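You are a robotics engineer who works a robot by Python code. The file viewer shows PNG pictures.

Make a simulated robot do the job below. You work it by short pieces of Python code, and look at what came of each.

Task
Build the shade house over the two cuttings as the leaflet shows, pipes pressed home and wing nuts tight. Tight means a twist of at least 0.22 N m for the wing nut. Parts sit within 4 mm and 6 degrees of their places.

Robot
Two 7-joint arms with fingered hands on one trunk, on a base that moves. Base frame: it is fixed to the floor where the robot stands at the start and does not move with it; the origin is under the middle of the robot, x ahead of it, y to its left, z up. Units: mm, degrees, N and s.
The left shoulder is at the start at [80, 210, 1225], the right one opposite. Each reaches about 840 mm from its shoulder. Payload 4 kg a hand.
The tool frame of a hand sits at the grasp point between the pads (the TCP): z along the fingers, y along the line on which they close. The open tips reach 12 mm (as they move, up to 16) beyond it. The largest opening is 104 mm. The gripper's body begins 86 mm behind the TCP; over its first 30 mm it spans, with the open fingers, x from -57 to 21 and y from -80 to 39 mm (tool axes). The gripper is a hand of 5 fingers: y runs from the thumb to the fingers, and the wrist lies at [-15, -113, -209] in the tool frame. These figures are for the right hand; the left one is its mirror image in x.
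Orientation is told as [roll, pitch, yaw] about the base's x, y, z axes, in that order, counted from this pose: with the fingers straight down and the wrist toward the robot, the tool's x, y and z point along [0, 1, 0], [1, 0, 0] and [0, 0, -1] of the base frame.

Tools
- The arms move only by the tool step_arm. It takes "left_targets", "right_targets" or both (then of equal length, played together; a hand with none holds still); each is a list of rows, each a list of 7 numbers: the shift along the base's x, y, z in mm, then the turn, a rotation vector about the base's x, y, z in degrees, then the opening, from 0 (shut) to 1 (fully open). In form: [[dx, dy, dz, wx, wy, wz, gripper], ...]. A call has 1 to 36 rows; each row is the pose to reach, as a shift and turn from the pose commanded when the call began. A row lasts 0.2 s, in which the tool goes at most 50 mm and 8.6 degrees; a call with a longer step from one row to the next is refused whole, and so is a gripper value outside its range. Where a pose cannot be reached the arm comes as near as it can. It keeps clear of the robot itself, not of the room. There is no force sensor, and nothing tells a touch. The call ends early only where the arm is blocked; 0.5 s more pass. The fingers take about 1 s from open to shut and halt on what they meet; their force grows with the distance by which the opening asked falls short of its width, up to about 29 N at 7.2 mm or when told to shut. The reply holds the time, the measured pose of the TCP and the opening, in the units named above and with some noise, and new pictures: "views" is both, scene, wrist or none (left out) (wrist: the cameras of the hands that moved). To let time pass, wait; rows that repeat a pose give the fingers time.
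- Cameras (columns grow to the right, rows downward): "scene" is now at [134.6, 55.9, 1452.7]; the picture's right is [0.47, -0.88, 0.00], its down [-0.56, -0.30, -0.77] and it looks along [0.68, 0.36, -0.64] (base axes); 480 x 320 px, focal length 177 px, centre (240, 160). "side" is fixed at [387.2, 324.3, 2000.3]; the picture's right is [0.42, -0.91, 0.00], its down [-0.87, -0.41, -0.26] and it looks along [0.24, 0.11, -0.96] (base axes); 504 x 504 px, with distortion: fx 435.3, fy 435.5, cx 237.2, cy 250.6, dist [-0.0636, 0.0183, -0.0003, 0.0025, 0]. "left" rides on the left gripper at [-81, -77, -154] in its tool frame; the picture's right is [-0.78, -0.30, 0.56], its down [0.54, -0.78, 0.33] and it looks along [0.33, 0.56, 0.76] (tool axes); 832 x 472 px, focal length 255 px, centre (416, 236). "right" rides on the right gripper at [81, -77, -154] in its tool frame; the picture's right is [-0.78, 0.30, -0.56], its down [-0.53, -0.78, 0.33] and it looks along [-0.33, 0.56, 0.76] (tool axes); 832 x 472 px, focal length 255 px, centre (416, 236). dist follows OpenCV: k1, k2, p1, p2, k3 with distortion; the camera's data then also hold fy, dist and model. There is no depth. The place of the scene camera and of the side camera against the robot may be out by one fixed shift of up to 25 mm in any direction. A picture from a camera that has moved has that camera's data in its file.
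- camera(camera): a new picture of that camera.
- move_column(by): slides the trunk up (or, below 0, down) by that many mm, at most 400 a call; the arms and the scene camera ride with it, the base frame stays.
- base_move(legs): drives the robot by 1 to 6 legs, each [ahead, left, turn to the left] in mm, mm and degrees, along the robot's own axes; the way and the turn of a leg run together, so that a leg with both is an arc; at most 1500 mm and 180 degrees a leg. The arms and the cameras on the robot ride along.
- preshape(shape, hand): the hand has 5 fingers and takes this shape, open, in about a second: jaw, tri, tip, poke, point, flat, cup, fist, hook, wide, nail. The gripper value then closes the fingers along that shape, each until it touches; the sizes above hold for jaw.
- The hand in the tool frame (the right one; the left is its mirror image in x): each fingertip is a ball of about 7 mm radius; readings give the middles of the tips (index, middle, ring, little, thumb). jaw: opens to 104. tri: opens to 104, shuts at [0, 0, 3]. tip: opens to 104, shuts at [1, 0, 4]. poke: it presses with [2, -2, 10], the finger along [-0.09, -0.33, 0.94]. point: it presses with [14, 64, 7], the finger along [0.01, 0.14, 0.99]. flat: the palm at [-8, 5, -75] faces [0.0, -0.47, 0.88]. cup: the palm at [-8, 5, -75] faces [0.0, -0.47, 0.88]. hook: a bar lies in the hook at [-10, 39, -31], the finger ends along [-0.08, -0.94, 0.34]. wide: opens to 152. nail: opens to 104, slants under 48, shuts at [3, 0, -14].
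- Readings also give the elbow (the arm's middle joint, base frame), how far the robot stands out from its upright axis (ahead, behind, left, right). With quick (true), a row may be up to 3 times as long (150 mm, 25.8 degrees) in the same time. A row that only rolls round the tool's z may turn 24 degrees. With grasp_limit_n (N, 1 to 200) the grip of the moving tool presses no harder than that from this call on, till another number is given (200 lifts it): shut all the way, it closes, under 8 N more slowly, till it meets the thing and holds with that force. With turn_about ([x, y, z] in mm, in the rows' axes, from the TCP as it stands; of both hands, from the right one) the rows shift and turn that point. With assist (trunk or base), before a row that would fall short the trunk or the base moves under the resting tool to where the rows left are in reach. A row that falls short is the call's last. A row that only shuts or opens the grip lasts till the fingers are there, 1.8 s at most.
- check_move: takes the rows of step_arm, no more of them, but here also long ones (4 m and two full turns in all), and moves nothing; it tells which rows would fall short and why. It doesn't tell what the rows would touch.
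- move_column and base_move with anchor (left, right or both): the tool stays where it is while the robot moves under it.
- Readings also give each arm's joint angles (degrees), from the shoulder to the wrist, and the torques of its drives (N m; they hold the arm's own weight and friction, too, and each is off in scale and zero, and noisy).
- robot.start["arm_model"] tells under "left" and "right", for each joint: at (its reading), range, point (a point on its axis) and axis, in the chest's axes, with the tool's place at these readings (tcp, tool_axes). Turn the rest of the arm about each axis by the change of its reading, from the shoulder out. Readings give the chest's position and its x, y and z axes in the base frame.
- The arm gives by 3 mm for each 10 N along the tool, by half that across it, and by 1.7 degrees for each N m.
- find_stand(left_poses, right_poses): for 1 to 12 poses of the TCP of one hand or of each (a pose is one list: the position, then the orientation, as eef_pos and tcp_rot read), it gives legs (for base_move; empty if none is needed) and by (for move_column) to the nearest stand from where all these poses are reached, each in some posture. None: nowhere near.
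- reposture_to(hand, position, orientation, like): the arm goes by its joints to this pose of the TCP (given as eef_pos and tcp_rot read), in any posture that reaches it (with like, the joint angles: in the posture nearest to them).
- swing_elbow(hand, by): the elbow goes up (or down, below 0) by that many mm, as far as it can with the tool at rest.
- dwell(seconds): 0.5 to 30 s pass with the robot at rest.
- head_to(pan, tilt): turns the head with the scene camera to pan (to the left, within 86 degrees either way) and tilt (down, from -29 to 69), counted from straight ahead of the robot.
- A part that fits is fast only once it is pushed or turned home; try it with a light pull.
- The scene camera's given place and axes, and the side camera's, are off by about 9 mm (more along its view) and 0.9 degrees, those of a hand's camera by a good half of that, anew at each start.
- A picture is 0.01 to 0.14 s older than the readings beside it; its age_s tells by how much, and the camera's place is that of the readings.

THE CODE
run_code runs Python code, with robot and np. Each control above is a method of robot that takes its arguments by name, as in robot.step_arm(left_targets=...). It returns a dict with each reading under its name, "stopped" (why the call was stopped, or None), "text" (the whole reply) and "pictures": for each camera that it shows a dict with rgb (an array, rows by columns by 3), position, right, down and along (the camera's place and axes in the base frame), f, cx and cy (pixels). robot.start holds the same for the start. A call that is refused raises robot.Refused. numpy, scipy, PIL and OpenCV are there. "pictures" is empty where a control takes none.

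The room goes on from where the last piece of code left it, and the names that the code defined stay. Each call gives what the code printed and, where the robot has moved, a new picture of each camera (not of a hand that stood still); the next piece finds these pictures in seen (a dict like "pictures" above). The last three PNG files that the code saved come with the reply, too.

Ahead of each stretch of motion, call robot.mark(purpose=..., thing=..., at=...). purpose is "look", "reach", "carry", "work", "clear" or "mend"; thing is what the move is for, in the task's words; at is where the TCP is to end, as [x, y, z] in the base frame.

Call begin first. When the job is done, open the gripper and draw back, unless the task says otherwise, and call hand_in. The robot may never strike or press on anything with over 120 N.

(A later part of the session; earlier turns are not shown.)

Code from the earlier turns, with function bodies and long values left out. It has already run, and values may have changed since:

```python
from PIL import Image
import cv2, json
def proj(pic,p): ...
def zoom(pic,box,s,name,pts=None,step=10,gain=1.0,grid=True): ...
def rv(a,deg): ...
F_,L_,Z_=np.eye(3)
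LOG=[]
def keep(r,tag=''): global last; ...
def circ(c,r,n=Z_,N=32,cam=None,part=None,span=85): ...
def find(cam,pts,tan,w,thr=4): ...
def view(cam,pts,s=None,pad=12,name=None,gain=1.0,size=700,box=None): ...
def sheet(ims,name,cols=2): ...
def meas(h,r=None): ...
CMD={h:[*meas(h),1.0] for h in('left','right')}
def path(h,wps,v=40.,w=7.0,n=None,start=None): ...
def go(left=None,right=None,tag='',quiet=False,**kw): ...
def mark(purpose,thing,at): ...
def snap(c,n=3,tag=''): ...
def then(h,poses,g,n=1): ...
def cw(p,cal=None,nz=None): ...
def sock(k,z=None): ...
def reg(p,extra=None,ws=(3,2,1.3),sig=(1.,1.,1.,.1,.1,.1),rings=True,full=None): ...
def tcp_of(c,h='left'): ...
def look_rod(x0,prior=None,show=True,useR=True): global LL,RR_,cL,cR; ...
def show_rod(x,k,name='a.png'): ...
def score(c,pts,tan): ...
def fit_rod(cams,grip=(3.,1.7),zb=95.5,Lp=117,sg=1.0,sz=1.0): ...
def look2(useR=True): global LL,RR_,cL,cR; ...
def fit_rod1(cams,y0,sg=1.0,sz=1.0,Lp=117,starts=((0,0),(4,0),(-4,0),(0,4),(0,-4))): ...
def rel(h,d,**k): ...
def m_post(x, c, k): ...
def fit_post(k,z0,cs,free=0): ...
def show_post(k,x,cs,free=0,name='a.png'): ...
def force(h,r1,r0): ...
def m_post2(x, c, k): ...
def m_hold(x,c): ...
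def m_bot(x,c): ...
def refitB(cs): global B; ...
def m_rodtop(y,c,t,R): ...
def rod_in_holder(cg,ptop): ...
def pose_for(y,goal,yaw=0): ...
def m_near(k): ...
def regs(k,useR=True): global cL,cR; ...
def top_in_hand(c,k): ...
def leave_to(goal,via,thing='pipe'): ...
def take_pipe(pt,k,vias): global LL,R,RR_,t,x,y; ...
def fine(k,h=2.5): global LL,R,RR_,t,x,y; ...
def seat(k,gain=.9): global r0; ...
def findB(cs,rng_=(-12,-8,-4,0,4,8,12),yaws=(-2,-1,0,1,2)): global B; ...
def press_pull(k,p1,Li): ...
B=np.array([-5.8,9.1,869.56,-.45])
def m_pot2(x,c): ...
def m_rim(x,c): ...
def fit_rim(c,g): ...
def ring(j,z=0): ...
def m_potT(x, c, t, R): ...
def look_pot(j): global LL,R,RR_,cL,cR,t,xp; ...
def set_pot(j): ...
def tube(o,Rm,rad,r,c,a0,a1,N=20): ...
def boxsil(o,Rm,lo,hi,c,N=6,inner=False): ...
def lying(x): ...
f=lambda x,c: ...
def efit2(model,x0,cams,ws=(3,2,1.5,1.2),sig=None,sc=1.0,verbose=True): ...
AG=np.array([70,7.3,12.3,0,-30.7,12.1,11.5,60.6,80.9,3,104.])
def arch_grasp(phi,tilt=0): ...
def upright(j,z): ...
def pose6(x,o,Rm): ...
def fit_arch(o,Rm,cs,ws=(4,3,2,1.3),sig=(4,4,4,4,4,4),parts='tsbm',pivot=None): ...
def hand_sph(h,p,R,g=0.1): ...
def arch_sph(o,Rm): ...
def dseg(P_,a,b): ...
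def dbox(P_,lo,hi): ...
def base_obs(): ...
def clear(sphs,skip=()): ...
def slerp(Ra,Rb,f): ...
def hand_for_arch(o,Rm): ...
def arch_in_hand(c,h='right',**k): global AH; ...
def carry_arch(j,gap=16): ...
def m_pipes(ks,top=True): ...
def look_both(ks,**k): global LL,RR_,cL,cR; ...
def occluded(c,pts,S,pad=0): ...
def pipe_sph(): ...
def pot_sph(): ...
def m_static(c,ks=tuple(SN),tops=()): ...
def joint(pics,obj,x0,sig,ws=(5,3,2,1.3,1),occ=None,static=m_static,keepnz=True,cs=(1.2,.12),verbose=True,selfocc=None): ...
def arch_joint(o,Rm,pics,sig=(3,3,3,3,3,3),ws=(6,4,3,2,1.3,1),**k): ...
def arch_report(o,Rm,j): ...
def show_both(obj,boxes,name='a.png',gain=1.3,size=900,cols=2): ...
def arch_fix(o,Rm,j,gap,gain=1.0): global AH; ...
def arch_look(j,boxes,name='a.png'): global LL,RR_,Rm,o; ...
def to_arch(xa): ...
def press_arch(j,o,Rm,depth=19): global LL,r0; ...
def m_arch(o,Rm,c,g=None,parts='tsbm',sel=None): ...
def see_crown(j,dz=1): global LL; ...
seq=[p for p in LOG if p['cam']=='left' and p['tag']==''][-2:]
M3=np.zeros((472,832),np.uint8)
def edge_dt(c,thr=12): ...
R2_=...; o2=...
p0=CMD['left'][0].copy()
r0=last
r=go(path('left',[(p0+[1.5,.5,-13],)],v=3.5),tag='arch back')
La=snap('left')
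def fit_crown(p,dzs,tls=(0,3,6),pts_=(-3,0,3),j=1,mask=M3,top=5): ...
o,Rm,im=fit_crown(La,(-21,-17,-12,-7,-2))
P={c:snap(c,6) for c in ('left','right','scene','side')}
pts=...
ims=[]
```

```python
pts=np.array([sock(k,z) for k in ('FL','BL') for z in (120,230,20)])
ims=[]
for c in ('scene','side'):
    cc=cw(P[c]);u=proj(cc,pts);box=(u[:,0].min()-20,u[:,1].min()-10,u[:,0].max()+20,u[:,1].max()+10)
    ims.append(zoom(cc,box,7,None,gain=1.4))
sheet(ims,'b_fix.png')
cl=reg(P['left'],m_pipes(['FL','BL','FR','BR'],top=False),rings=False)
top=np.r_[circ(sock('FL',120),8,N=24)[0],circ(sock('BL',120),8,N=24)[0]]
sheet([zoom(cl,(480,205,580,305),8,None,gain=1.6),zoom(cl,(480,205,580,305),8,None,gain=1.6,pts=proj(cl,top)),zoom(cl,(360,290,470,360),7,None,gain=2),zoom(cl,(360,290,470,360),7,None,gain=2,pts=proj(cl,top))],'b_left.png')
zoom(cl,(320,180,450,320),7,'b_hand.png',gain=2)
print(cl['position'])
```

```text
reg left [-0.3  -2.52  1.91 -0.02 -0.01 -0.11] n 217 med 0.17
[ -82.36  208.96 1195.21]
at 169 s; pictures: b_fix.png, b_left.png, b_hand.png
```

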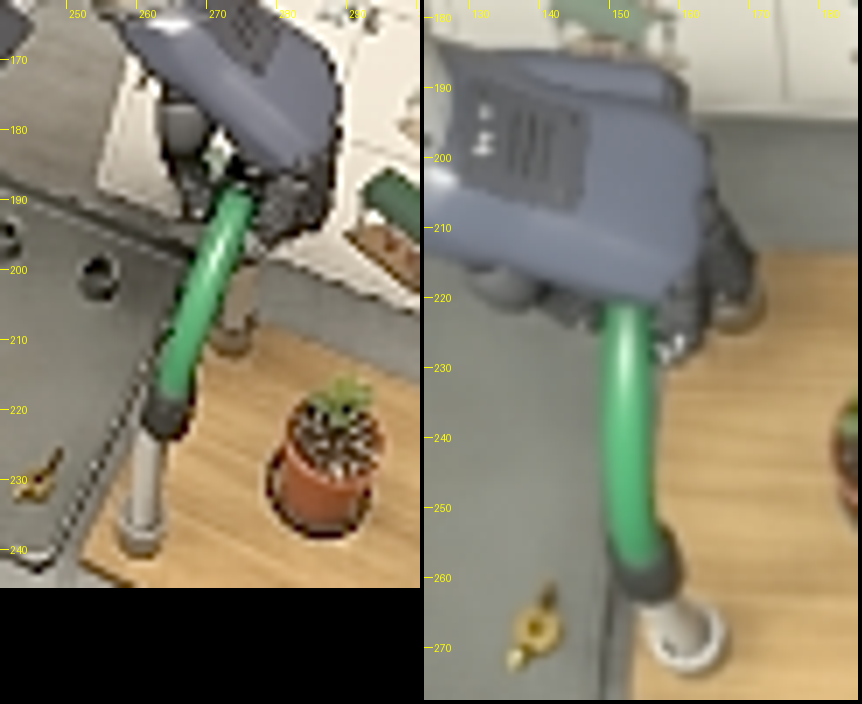

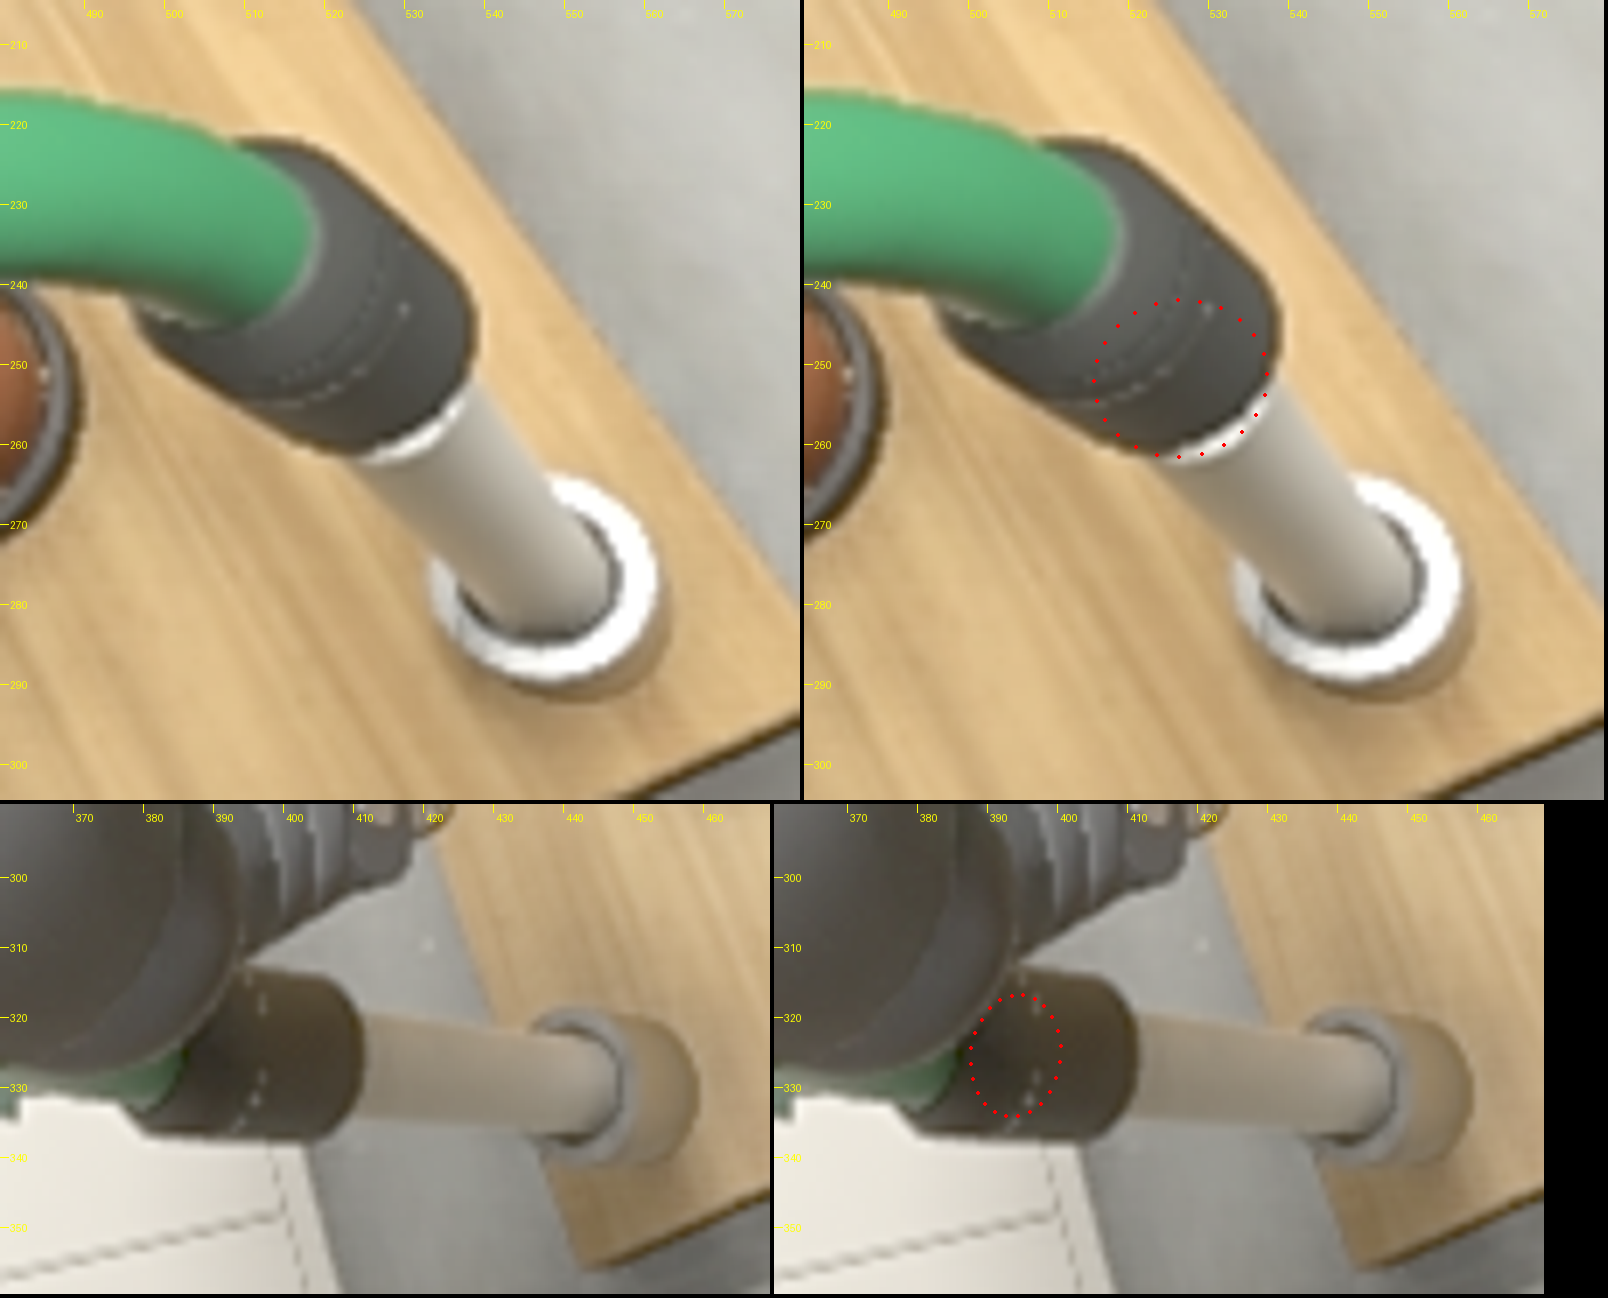

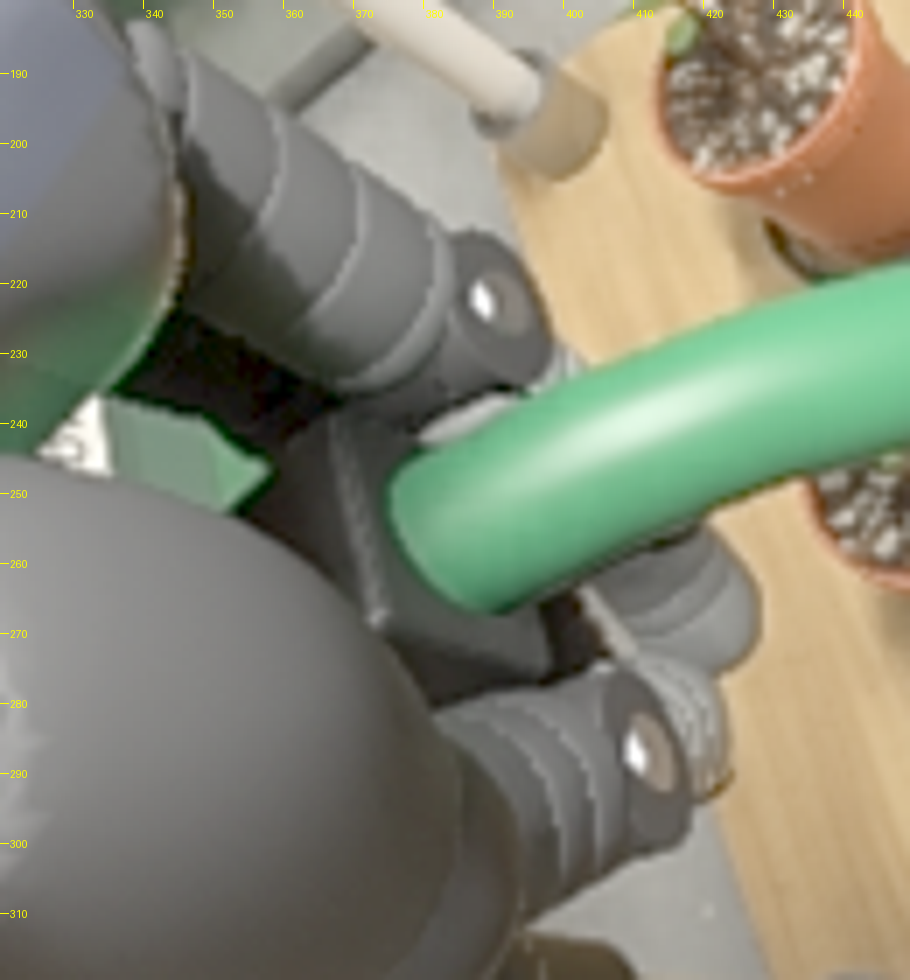

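```python
def crown_pose(x,j=1):
    # x: near mouth offset (3), far mouth offset L,z, lean about the span (deg)
    kn,kf=('FL','BL') if j==1 else ('FR','BR')
    mn=sock(kn,120)+x[:3];d=sock(kf,120)+[0,x[3],x[4]]-mn;d[0]=np.sqrt(140**2-d[1]**2-d[2]**2);a=-d/140
    u=Z_-a*(a@Z_);u/=np.linalg.norm(u);u=rv(-a,x[5])@u;n=np.cross(u,a);Rm=np.c_[a,n,u]
    return mn-70*a-AG[4]*u,Rm
def fit_c(p,x0,sig,mask,ws=(3,2,1.3,1),j=1,parts='tsb'):
    p['mask']=mask>0;sel={}
    x=joint([p],lambda x,c:m_arch(*crown_pose(x,j),c,sel=sel,parts=parts),np.array(x0,float),np.array(sig,float),ws=ws,occ=lambda x:arch_sph(*crown_pose(x,j)),cs=(2,.12))
    c=cw(p);o,Rm=crown_pose(x,j);t,R=tcp_of(c);print('score',score(c,*m_arch(o,Rm,c)),'tcp',t,'block in tool',R.T@(o+Rm@[0,0,70.7]-t));return x,o,Rm
ims=[]
for lean in (0,3):
    q=dict(P['left']);x,o,Rm=fit_c(q,[0,-5.5,0,0,-14,lean],[3,3,.1,1,4,3],M3);arch_report(o,Rm,1)
    ims.append(view(cw(q),m_arch(o,Rm,cw(q))[0],gain=1.7,size=850,box=(335,195,595,355)))
sheet(ims,'c_fit.png')
print([ (q['rd']['time'],q['cam'],q.get('tag')) for q in LOG[-16:]])
```

```text
joint [ -0.24  -5.46  -0.01  -0.6  -13.12   1.33] med 0.23 [('left', [-0.2, -2.7, 1.8, -0.1, -0.0, -0.1], 267, 82)]
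score 46.292984667033814 tcp [  -0.8   129.92 1047.56] block in tool [  5.33   1.42 -36.32]
FL mouth minus pipe top [-0.24 -5.46 -0.01]
BL mouth minus pipe top [ -0.86  -0.6  -13.12]
turn needed [-1.28 -5.38 -1.93]
joint [  0.12  -5.36  -0.01  -0.64 -13.99   2.53] med 0.24 [('left', [-0.1, -2.7, 1.8, -0.1, -0.0, -0.1], 267, 89)]
score 54.103146435487545 tcp [  -0.83  129.92 1047.54] block in tool [  6.37   3.5  -35.74]
FL mouth minus pipe top [ 0.12 -5.36 -0.01]
BL mouth minus pipe top [ -0.58  -0.64 -13.99]
turn needed [-2.48 -5.75 -1.81]
[(160.7, 'left', 'arch clear'), (160.7, 'left', ''), (162.6, 'left', 'arch down again'), (162.6, 'left', ''), (165.2, 'left', 'press crown'), (165.2, 'left', ''), (166.9, 'left', 'pull crown'), (166.9, 'left', ''), (166.9, 'scene', ''), (166.9, 'side', ''), (168.6, 'left', 'arch back'), (168.6, 'left', ''), (168.6, 'left', ''), (168.6, 'right', ''), (168.6, 'scene', ''), (168.6, 'side', '')]
at 169 s; pictures: c_fit.png
```

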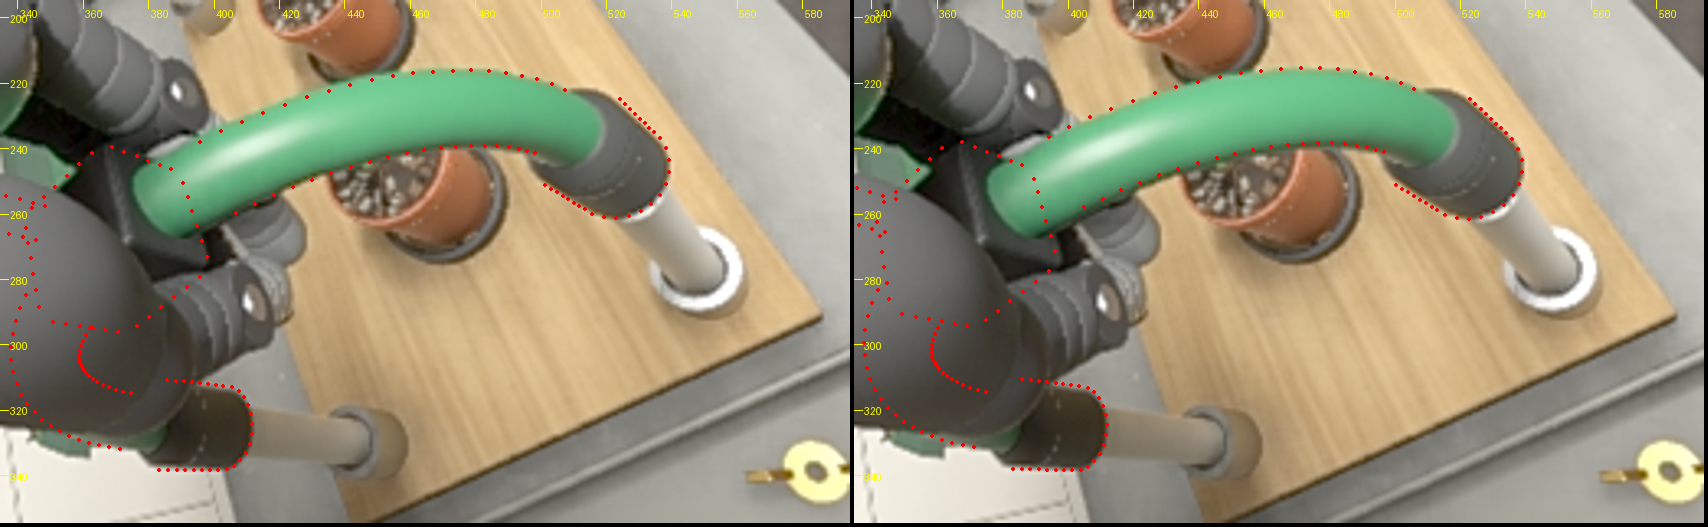

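```python
print([(q['rd']['time'],q['nz'].round(1).tolist()) for q in LOG[-30:] if 'nz' in q and q['cam']=='left'])
p0,R0_,g0=CMD['left'];piv=sock('BL',120)+[0,0,-7];Q=rv(Z_,-2.0)@rv(F_,-1.5)
p1=p0+[0,0,3.5];p2=piv+Q@(p0+[0,0,4.5]-piv);print(p1,p2)
rb=dict(last)
mark('mend','arch',p2)
ps=[(p1,R0_,0)]+path('left',[(p2,Q@R0_)],n=4,start=[p1,R0_,0]);ps=then('left',ps,0,1)
r=go(left=ps,tag='arch swing');print(force('left',r,rb))
q=snap('left',4);cl=reg(q,m_pipes(['FL','BL','FR','BR'],top=False),rings=False,sig=(2,2,2,.12,.12,.12))
top=np.r_[circ(sock('FL',120),8,N=24)[0],circ(sock('BL',120),8,N=24)[0]]
zoom(cl,(335,195,595,355),6,'d_left.png',gain=1.6,pts=proj(cl,top))
```

```text
[(152.1, [0.5, -1.0, 2.2, -0.1, -0.1, -0.2]), (154.8, [0.7, -2.2, 2.9, 0.0, -0.0, -0.1]), (156.6, [0.9, -2.3, 2.5, -0.0, -0.1, -0.1]), (157.3, [0.5, -2.0, 1.6, -0.0, -0.0, -0.2]), (158.7, [-0.3, -1.8, 2.6, -0.1, -0.1, -0.1]), (159.5, [0.3, -1.7, 3.9, 0.0, -0.0, -0.1]), (160.7, [0.4, -1.7, 1.8, 0.0, 0.0, -0.1]), (162.6, [0.1, -1.3, 2.7, -0.0, -0.1, -0.1]), (165.2, [1.0, -2.3, 2.7, -0.1, -0.0, -0.2]), (166.9, [-0.0, -1.6, 2.0, -0.0, -0.0, -0.1]), (168.6, [0.3, -2.0, 2.1, 0.0, -0.1, -0.1]), (168.6, [-0.3, -2.5, 1.9, -0.0, -0.0, -0.1])]
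[  -3.3   135.59 1046.1 ] [  -3.11  139.66 1047.01]
left at [  -0.98  138.86 1050.1 ] off [ 2.13 -0.8   3.09] rot off [0.21 0.2  0.14] open 0.5 q [35, 66, -61, 66, 92, -90, -67]
[ 2.29 -0.9   7.2 ]
reg left [-0.06 -2.58  3.06 -0.06 -0.02  0.01] n 205 med 0.16
at 170 s; pictures: scene, left, side, d_left.png
```

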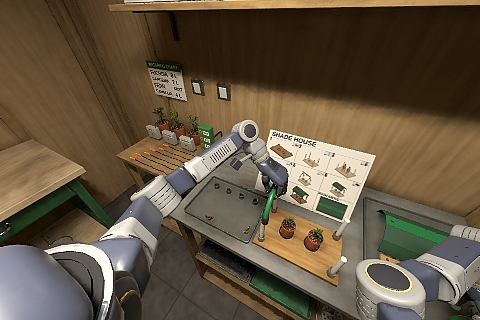

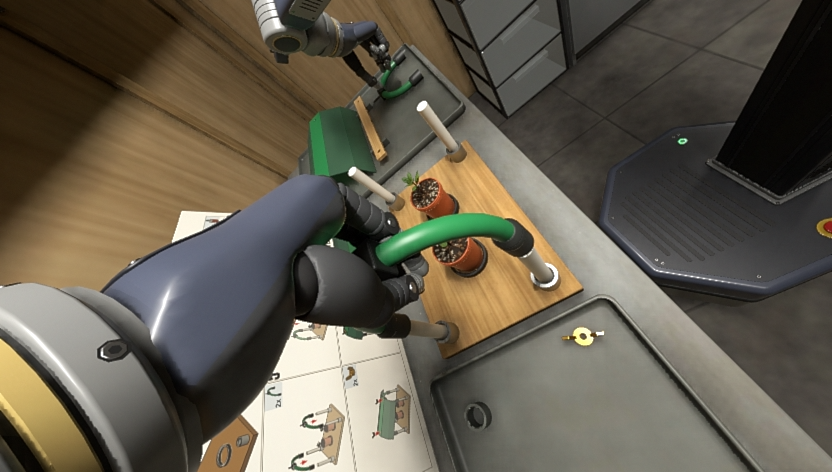

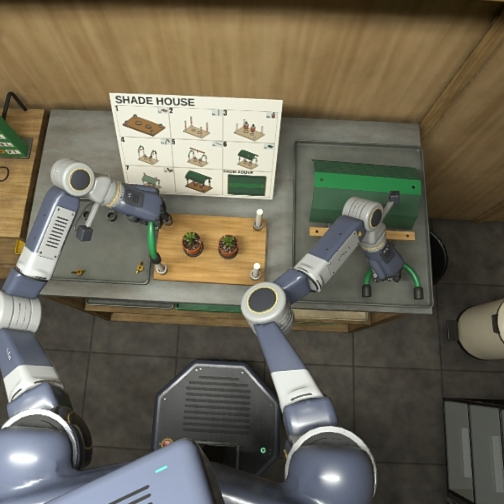

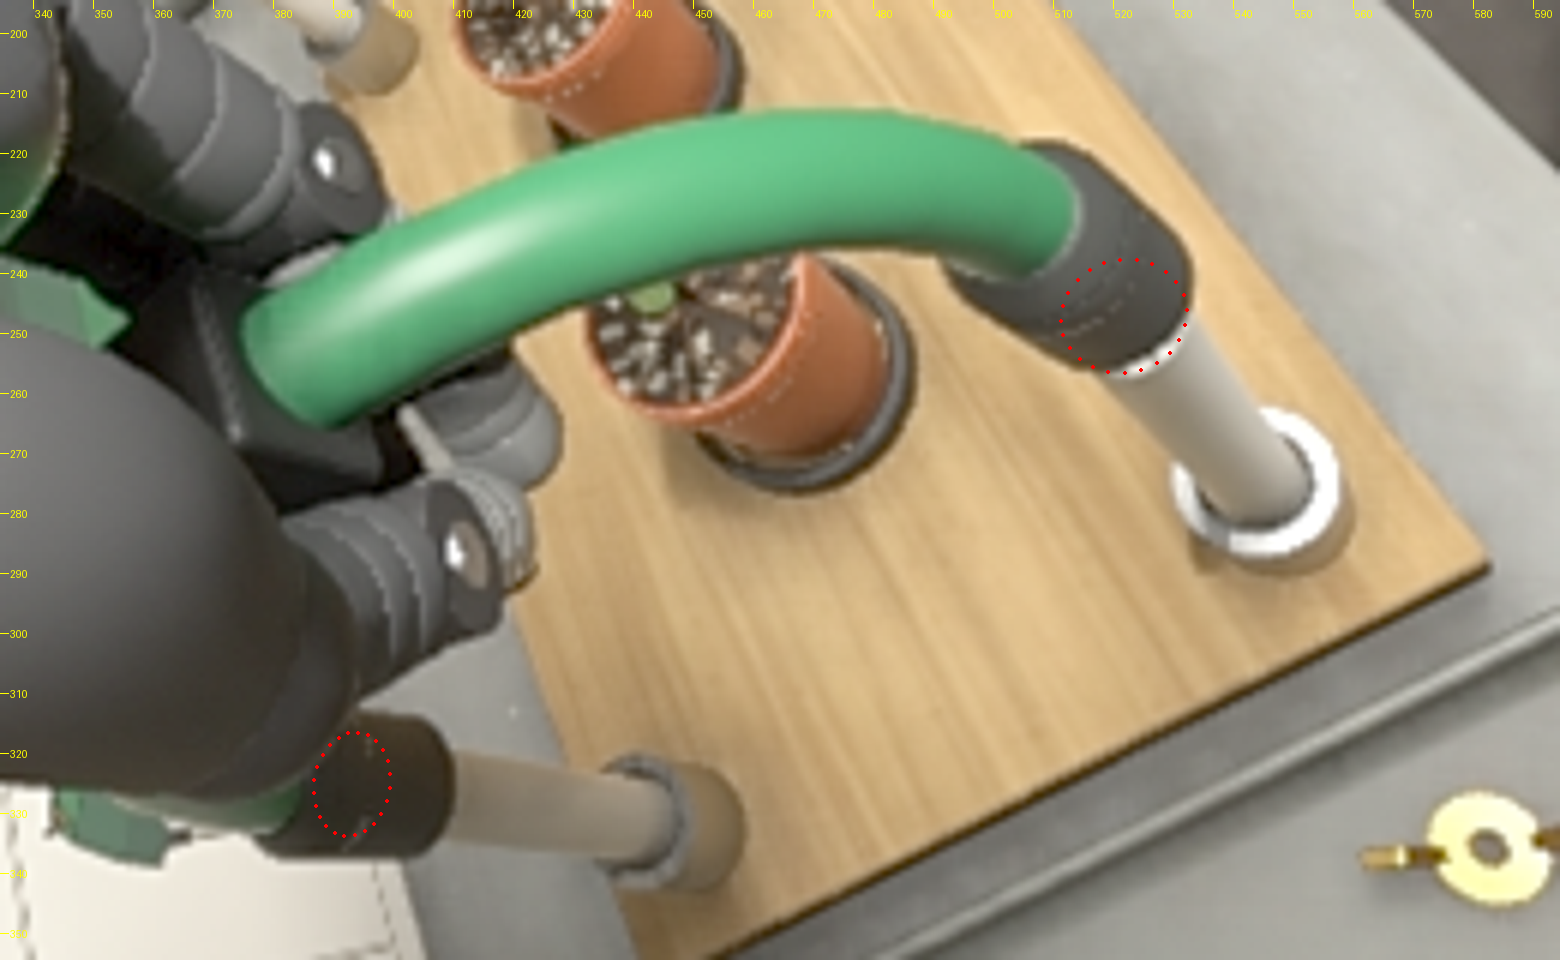

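```python
ims=[]
for lean in (-1.5,0,2):
    qq=dict(q);x,o,Rm=fit_c(qq,[0,-5.5,0,0,-14,lean],[3,3,.1,1,4,3],M3);arch_report(o,Rm,1)
    ims.append(view(cw(qq),m_arch(o,Rm,cw(qq))[0],gain=1.7,size=850,box=(335,195,595,355)))
sheet(ims,'e_fit.png')
for qq in LOG[-30:]:
    if qq['cam']=='left' and qq.get('tag'):
        rd=qq['rd'];print(rd['time'],qq['tag'],meas('left',rd)[0],np.round(rd['left_joint torques'],2),rd['left_opening'],force('left',rd,last))
```

```text
joint [  0.12  -5.7   -0.02  -0.94 -12.74  -1.29] med 0.22 [('left', [-0.1, -2.7, 3.0, -0.1, -0.0, 0.0], 256, 86)]
score 47.308908223495955 tcp [  -1.31  134.43 1048.26] block in tool [  5.61   2.23 -35.82]
FL mouth minus pipe top [ 0.12 -5.7  -0.02]
BL mouth minus pipe top [ -0.47  -0.94 -12.74]
turn needed [ 1.34 -5.2  -2.01]
joint [  0.43  -5.59  -0.01  -0.91 -13.7   -0.05] med 0.21 [('left', [-0.0, -2.6, 3.0, -0.1, -0.0, -0.0], 256, 88)]
score 53.93714378459893 tcp [  -1.32  134.45 1048.17] block in tool [  6.72   4.32 -35.34]
FL mouth minus pipe top [ 0.43 -5.59 -0.01]
BL mouth minus pipe top [ -0.24  -0.91 -13.7 ]
turn needed [ 0.1  -5.61 -1.92]
joint [  0.41  -5.86  -0.04  -0.93 -12.92   0.03] med 0.21 [('left', [-0.8, -3.1, 2.7, -0.1, 0.1, 0.0], 258, 90)]
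score 53.82056256195614 tcp [  -1.23  134.32 1048.85] block in tool [  6.04   4.44 -35.1 ]
FL mouth minus pipe top [ 0.41 -5.86 -0.04]
BL mouth minus pipe top [ -0.2   -0.93 -12.92]
turn needed [ 0.03 -5.28 -2.02]
152.1 above crown L [  -4.03  134.59 1123.7 ] [ 1.06 14.    3.91  2.43  0.99  0.27  0.21] 44.4 [3.97 0.33 4.06]
154.8 grip crown [  -4.12  135.17 1077.2 ] [ 0.85 13.59  4.14  3.26  1.09  0.21  0.17] 18.0 [ 3.35 -0.25  3.97]
156.6 press crown [  -3.36  134.11 1070.1 ] [ 0.41  4.83 -2.45 -0.9  -2.55 -0.22 -0.01] 20.0 [  7.59   0.06 -23.29]
157.3 press crown [  -4.49  132.95 1068.6 ] [ 0.26  2.14 -3.78 -2.22 -3.19 -0.88 -0.04] 20.4 [  6.46   0.69 -29.6 ]
158.7 pull crown [  -5.28  133.92 1074.2 ] [ 0.91 13.55  3.7   3.77  1.19  0.17  0.23] 20.6 [ 2.7  -0.66  3.89]
159.5 pull crown [  -4.09  135.49 1078.7 ] [ 1.07 14.06  4.26  3.05  1.28  0.12  0.16] 18.8 [2.94 0.19 4.99]
160.7 arch clear [  -3.54  135.8  1102.8 ] [ 0.97 13.91  3.64  2.57  1.19  0.21  0.18] 18.8 [ 3.4  -0.13  3.73]
162.6 arch down again [  -5.17  135.5  1075.7 ] [ 1.07 13.14  3.52  3.45  1.04  0.23  0.19] 18.8 [ 3.23 -0.62  2.78]
165.2 press crown [  -1.52  134.65 1046.6 ] [ 0.84 12.67  3.7   3.77  1.53 -0.31  0.35] 9.5 [ 0.44 -0.67  3.76]
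166.9 pull crown [  -3.82  135.37 1056.2 ] [ 1.28 13.94  3.83  3.57  1.26  0.23  0.19] 3.0 [ 3.04 -0.27  4.48]
168.6 arch back [   0.92  133.75 1047.5 ] [ 1.65  7.98  0.47  2.58  0.23 -1.47  0.28] 0.3 [-2.1   0.94 -7.26]
169.9 arch swing [  -0.98  138.86 1050.1 ] [ 1.03 11.61  2.4   3.12  1.09 -0.66  0.21] 0.5 [0. 0. 0.]
at 170 s; pictures: e_fit.png
```

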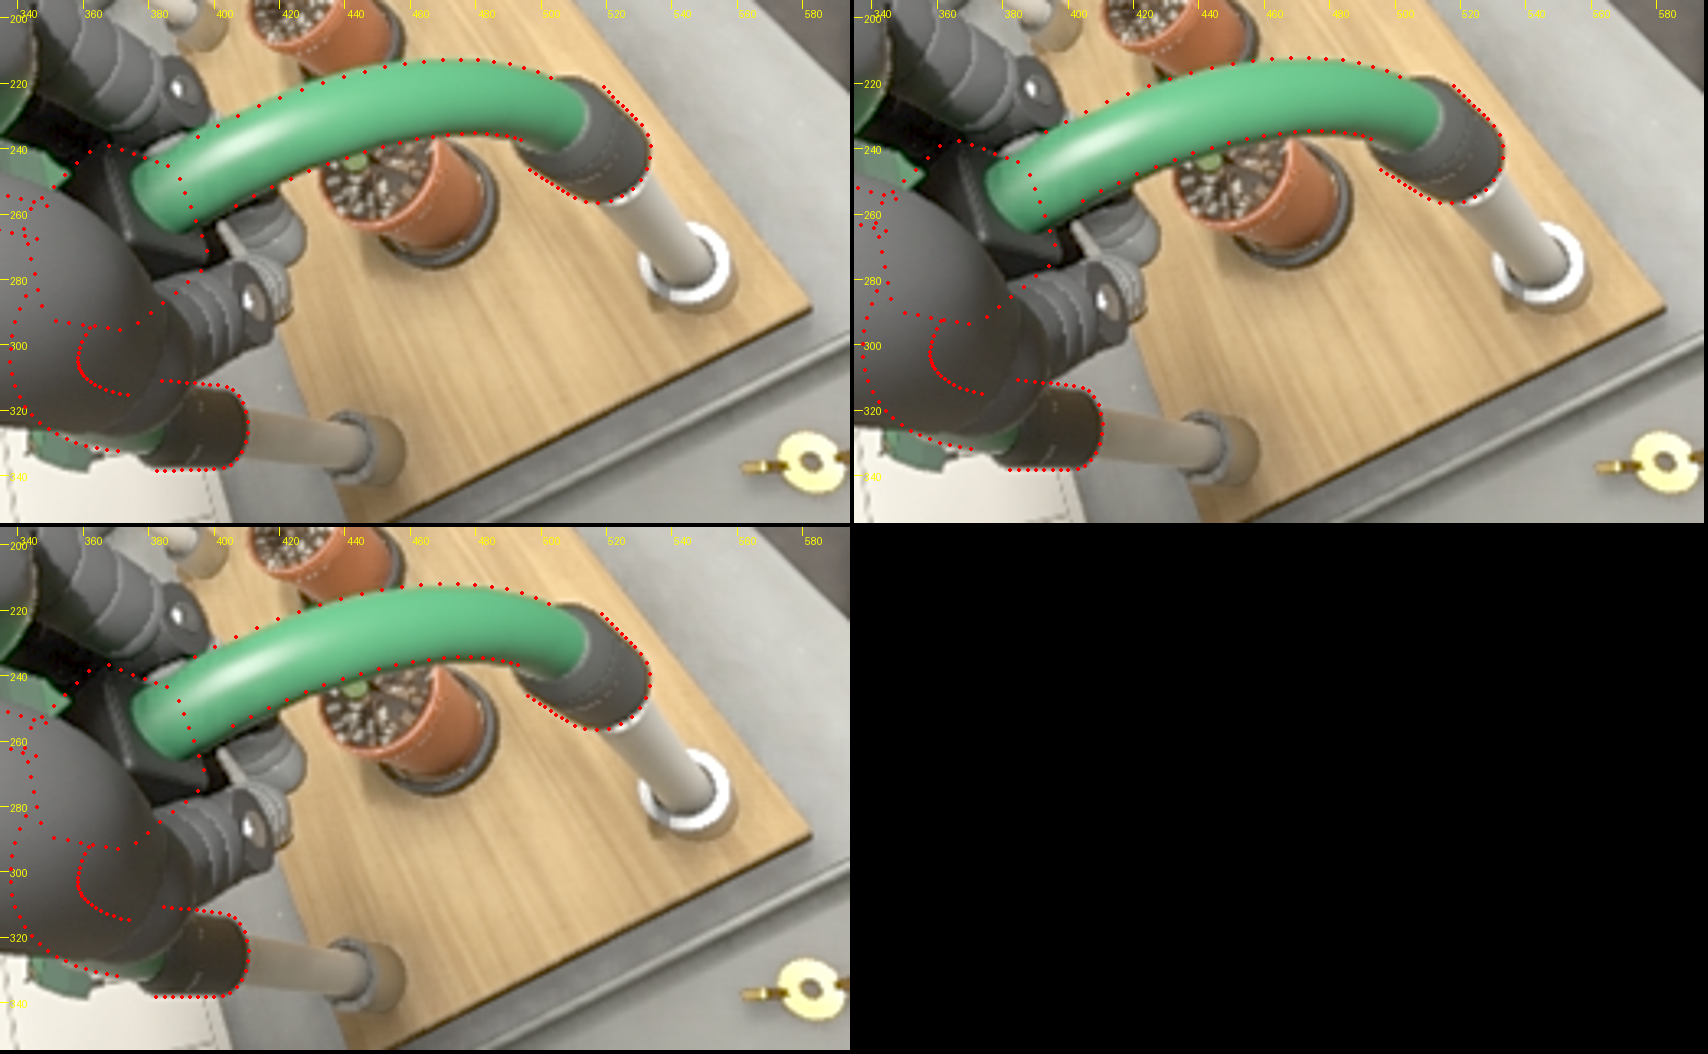

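```python
r_free=[qq['rd'] for qq in LOG if qq['cam']=='left' and qq.get('tag')=='pull crown'][-1]
mark('mend','arch',CMD['left'][0]+[0,0,4])
r=go(left=then('left',rel('left',[0,0,4],n=2),0,1),tag='arch free');print(force('left',r,r_free))
q=snap('left',4);cl=reg(q,m_pipes(['FL','BL','FR','BR'],top=False),rings=False,sig=(2,2,2,.12,.12,.12))
zoom(cl,(335,195,595,355),6,'f_left.png',gain=1.6,pts=proj(cl,top))
```

```text
left at [  -3.69  139.64 1051.9 ] off [-0.58 -0.02  0.89] rot off [0.31 0.2  0.15] open 0.0 q [35, 67, -60, 67, 92, -91, -66]
[-0.31 -0.54 -0.97]
reg left [ 0.71 -2.89  2.91 -0.04  0.03 -0.14] n 203 med 0.17
at 171 s; pictures: scene, side, f_left.png
```

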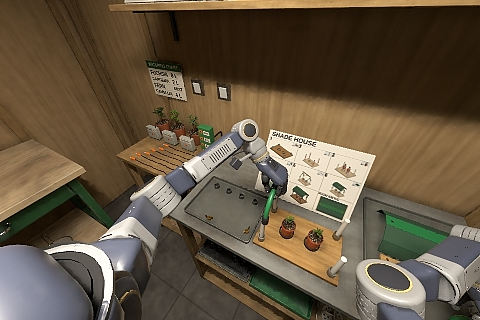

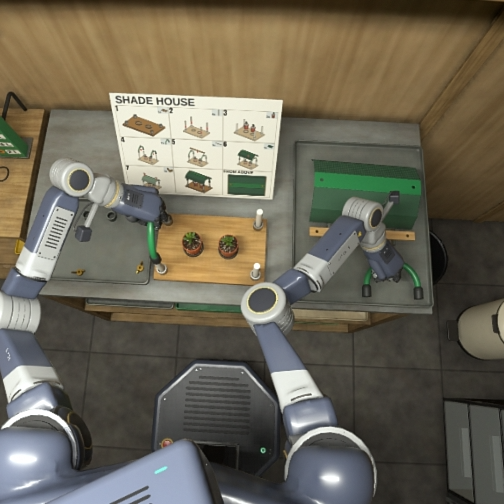

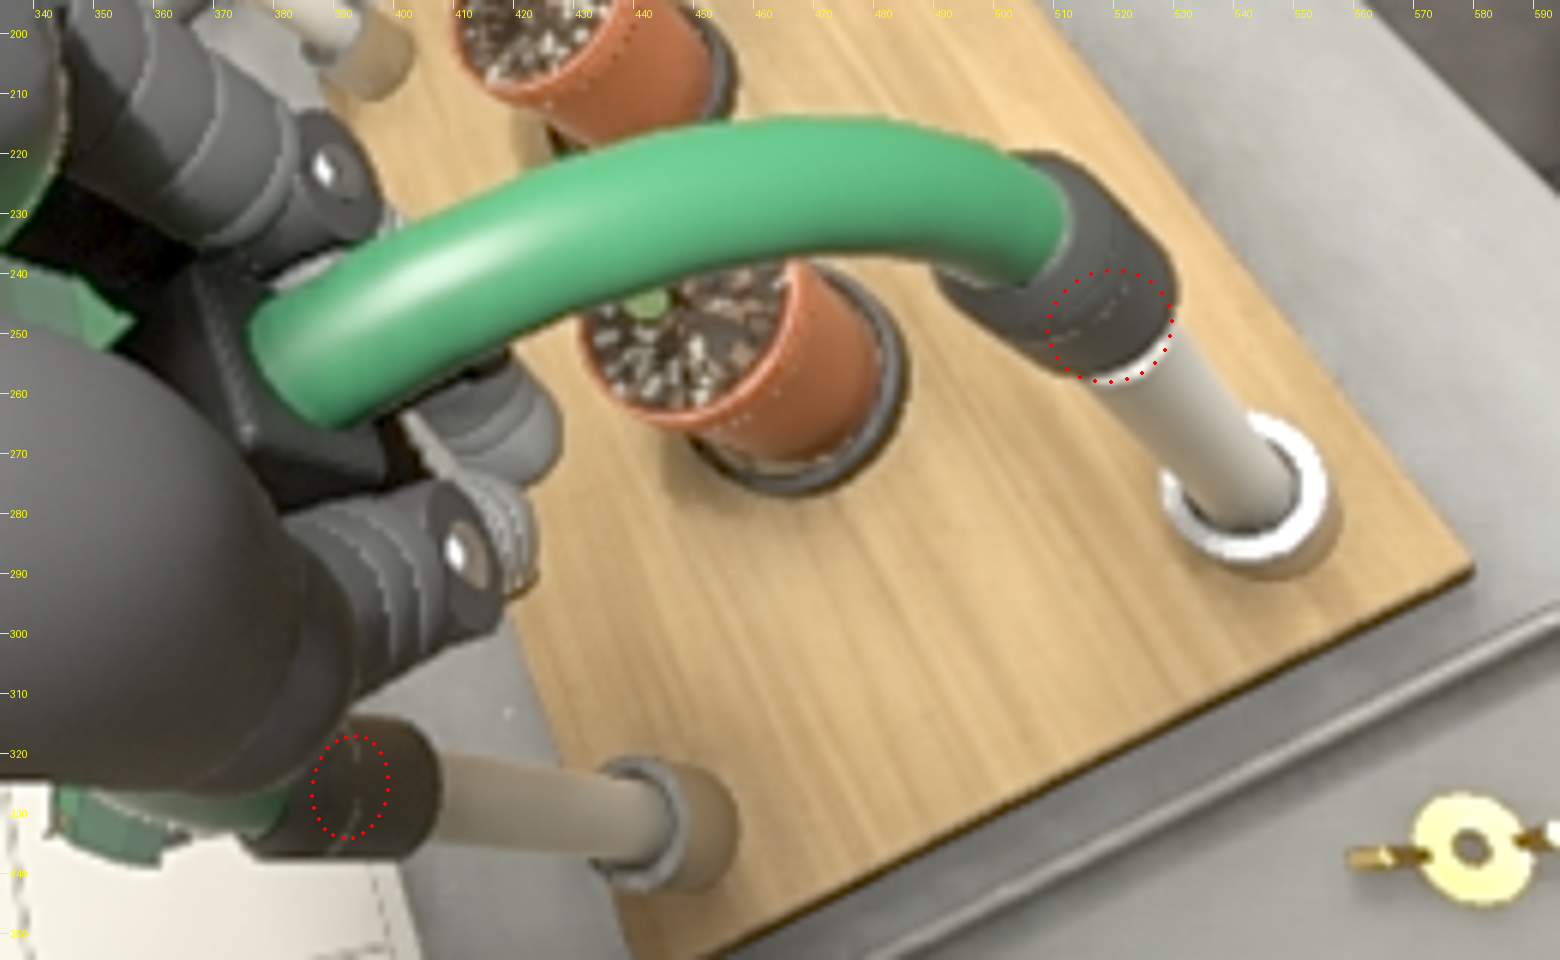

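```python
old=[qq for qq in LOG if qq['cam']=='left' and qq['rd']['time'] in (165.2,166.9) and not qq.get('tag')]
ims=[]
for qq in old+[q]:
    c=cw(qq);ims.append(zoom(c,(335,195,595,355),3.6,None,gain=1.6,pts=proj(c,top)))
qq=dict(q);x,o,Rm=fit_c(qq,[0,-5.5,0,0,-11,-.5],[3,3,.3,1,4,3],M3);arch_report(o,Rm,1)
ims.append(view(cw(qq),m_arch(o,Rm,cw(qq))[0],gain=1.7,s=3.6,box=(335,195,595,355)))
sheet(ims,'g_cmp.png')
def inhand(qq,o,Rm):
    t,R=tcp_of(cw(qq));return [np.round(R.T@(o+Rm@np.array(v)-t),1) for v in ([70,0,AG[4]],[-70,0,AG[4]],[0,0,70.7],[0,0,104])]
print('now',inhand(qq,o,Rm))
for p_,x0 in zip(old,([0,-1,-8,0,-15,2],[0,-4,4,0,-4,2])):
    qq=dict(p_);x,o2,Rm2=fit_c(qq,x0,[3,3,5,1,5,3],M3,ws=(5,3,2,1.3,1));print(inhand(qq,o2,Rm2))
```

```text
joint [  0.41  -6.14  -0.23  -0.89 -10.33  -0.33] med 0.24 [('left', [0.4, -3.1, 2.7, -0.1, 0.1, -0.1], 261, 86)]
score 57.2724493477763 tcp [  -3.48  135.15 1051.13] block in tool [  6.38   4.71 -34.18]
FL mouth minus pipe top [ 0.41 -6.14 -0.23]
BL mouth minus pipe top [  0.03  -0.89 -10.33]
turn needed [ 0.38 -4.13 -2.16]
now [array([-70.7,   8.5,  61.9]), array([68.6, -1.2, 72. ]), array([  6.4,   4.7, -34.2]), array([  8.8,   5.1, -67.4])]
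joint [  0.03  -0.89  -7.48  -0.6  -14.04   4.06] med 0.23 [('left', [1.3, -2.2, 2.8, -0.1, -0.0, -0.1], 263, 89)]
score 59.947803024988644 tcp [  -2.47  131.06 1045.67] block in tool [  2.6    5.31 -34.15]
[array([-72.8,  -2. ,  63. ]), array([67. , -1.5, 70.7]), array([  2.6,   5.3, -34.1]), array([  4.4,   7.6, -67.3])]
joint [ 0.3  -3.97 -1.9  -1.22 -6.84  2.82] med 0.23 [('left', [-0.0, -1.7, 2.0, -0.0, -0.0, -0.1], 265, 90)]
score 58.37398019925577 tcp [  -4.36  131.23 1053.95] block in tool [  3.55   5.07 -32.45]
[array([-70.3,   1.2,  66.1]), array([69.5, -0.7, 71.4]), array([  3.6,   5.1, -32.5]), array([  4.9,   6.6, -65.7])]
at 171 s; pictures: g_cmp.png
```

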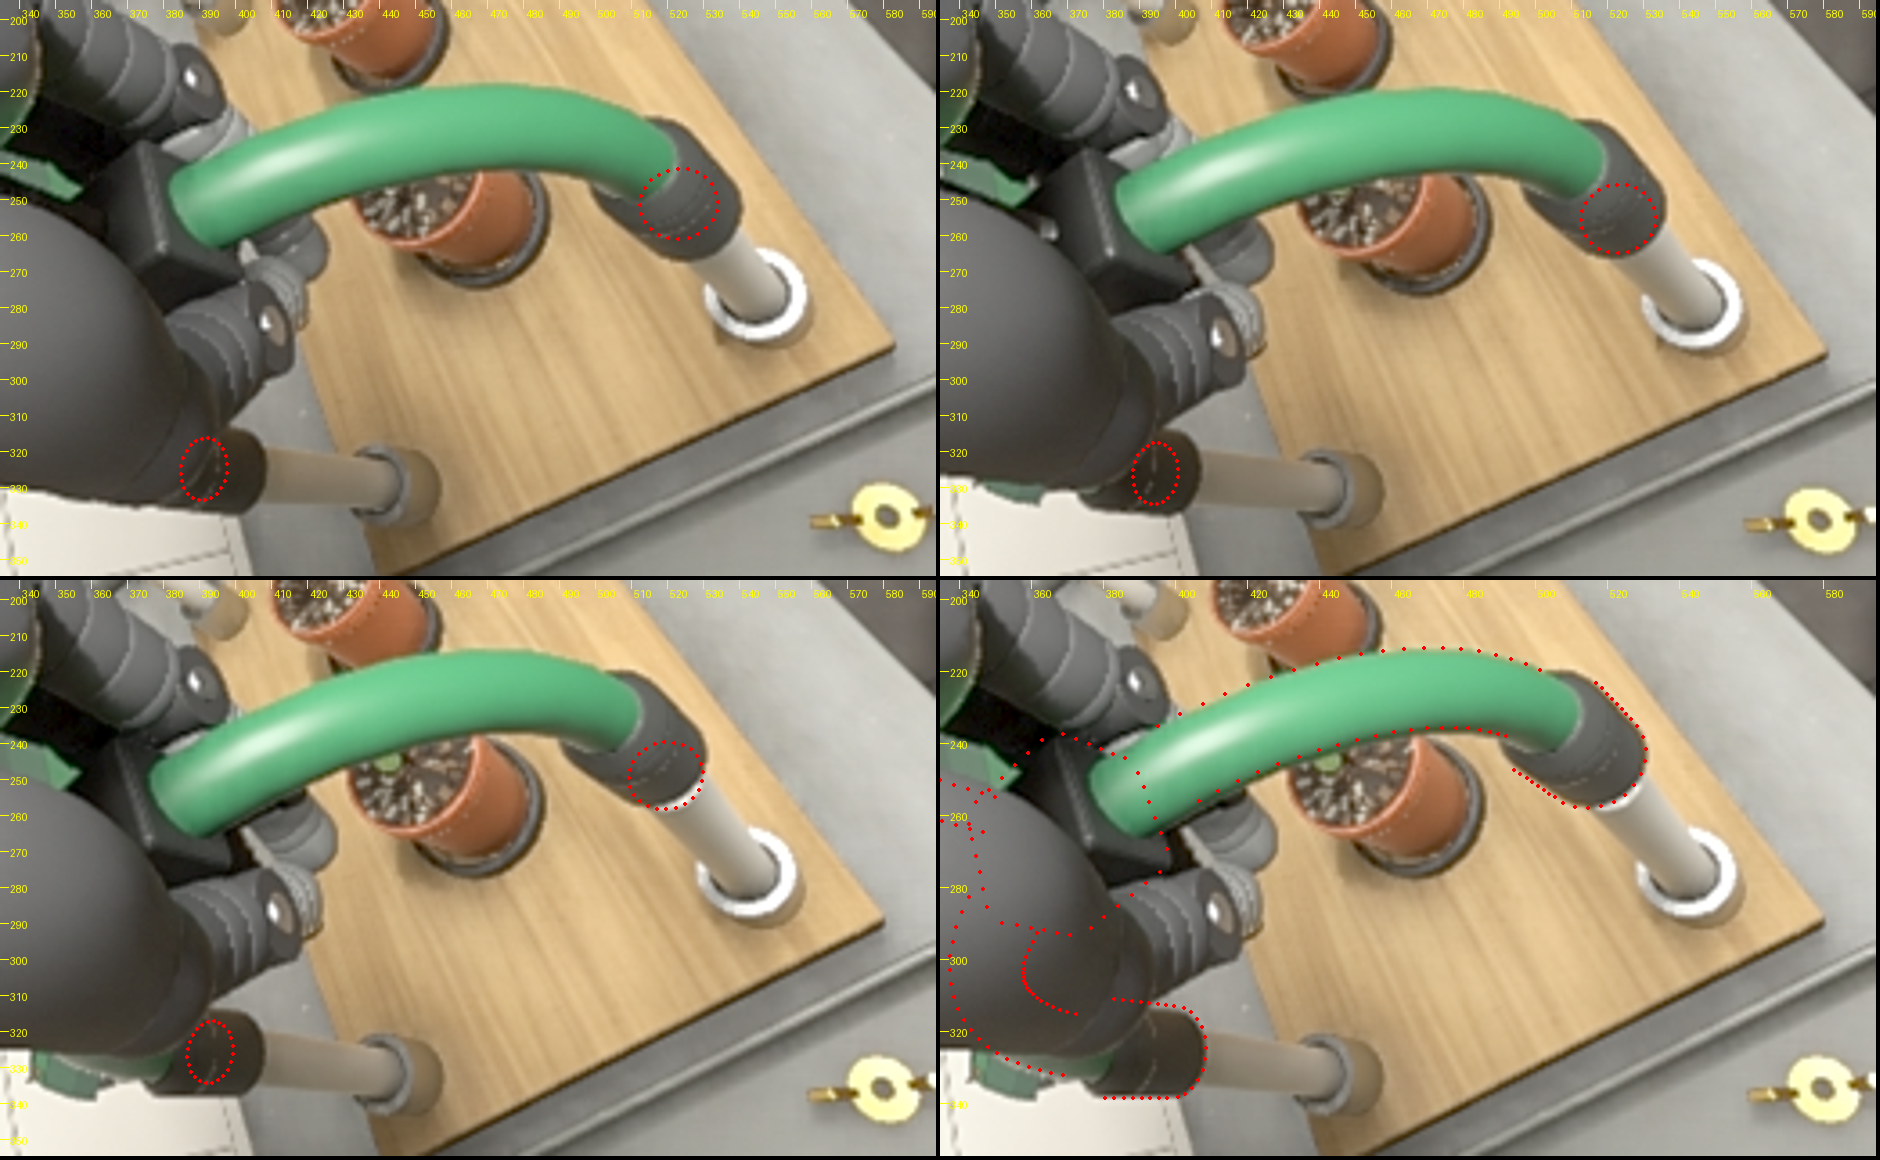

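```python
p0,R0_,g0=CMD['left'];piv=sock('BL',120);Q=rv(Z_,-2.0)
p1=p0+[0,0,4];p2=piv+Q@(p1-piv)
mark('mend','arch',p2)
ps=[(p0+[0,0,2.5],R0_,0),(p1,R0_,0)]+path('left',[(p2,Q@R0_)],n=3,start=[p1,R0_,0]);ps=then('left',ps,0,1)
r=go(left=ps,tag='arch swing');print(force('left',r,r_free))
q=snap('left',4);cl=reg(q,m_pipes(['FL','BL','FR','BR'],top=False),rings=False,sig=(2,2,2,.12,.12,.12))
qq=dict(q);x,o,Rm=fit_c(qq,[0,-2,1,0,-7,-.5],[3,4,2,1,3,3],M3,ws=(5,3,2,1.3,1));arch_report(o,Rm,1);print(inhand(qq,o,Rm))
zoom(cl,(335,195,595,355),6,'h_left.png',gain=1.6,pts=np.r_[proj(cl,top),proj(cw(qq),m_arch(o,Rm,cw(qq))[0])])
```

```text
left at [  -2.89  142.12 1056.  ] off [-0.05  0.08  0.99] rot off [0.01 0.11 0.15] open 0.0 q [34, 67, -60, 65, 92, -92, -69]
[-0.23 -0.07 -0.17]
reg left [ 0.98 -2.81  3.4  -0.17  0.05 -0.06] n 200 med 0.17
joint [ 0.56 -3.88 -0.41 -0.53 -6.82 -1.96] med 0.22 [('left', [1.2, -2.3, 3.5, -0.1, 0.0, -0.1], 252, 79)]
score 54.575111961809796 tcp [  -3.01  137.76 1054.12] block in tool [  3.55   3.51 -32.96]
FL mouth minus pipe top [ 0.56 -3.88 -0.41]
BL mouth minus pipe top [ 0.44 -0.53 -6.82]
turn needed [ 1.97 -2.62 -1.42]
[array([-70.6,  10.8,  65.2]), array([68.6, -2.1, 71.5]), array([  3.5,   3.5, -33. ]), array([  5. ,   3.2, -66.2])]
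at 172 s; pictures: scene, left, side, h_left.png
```

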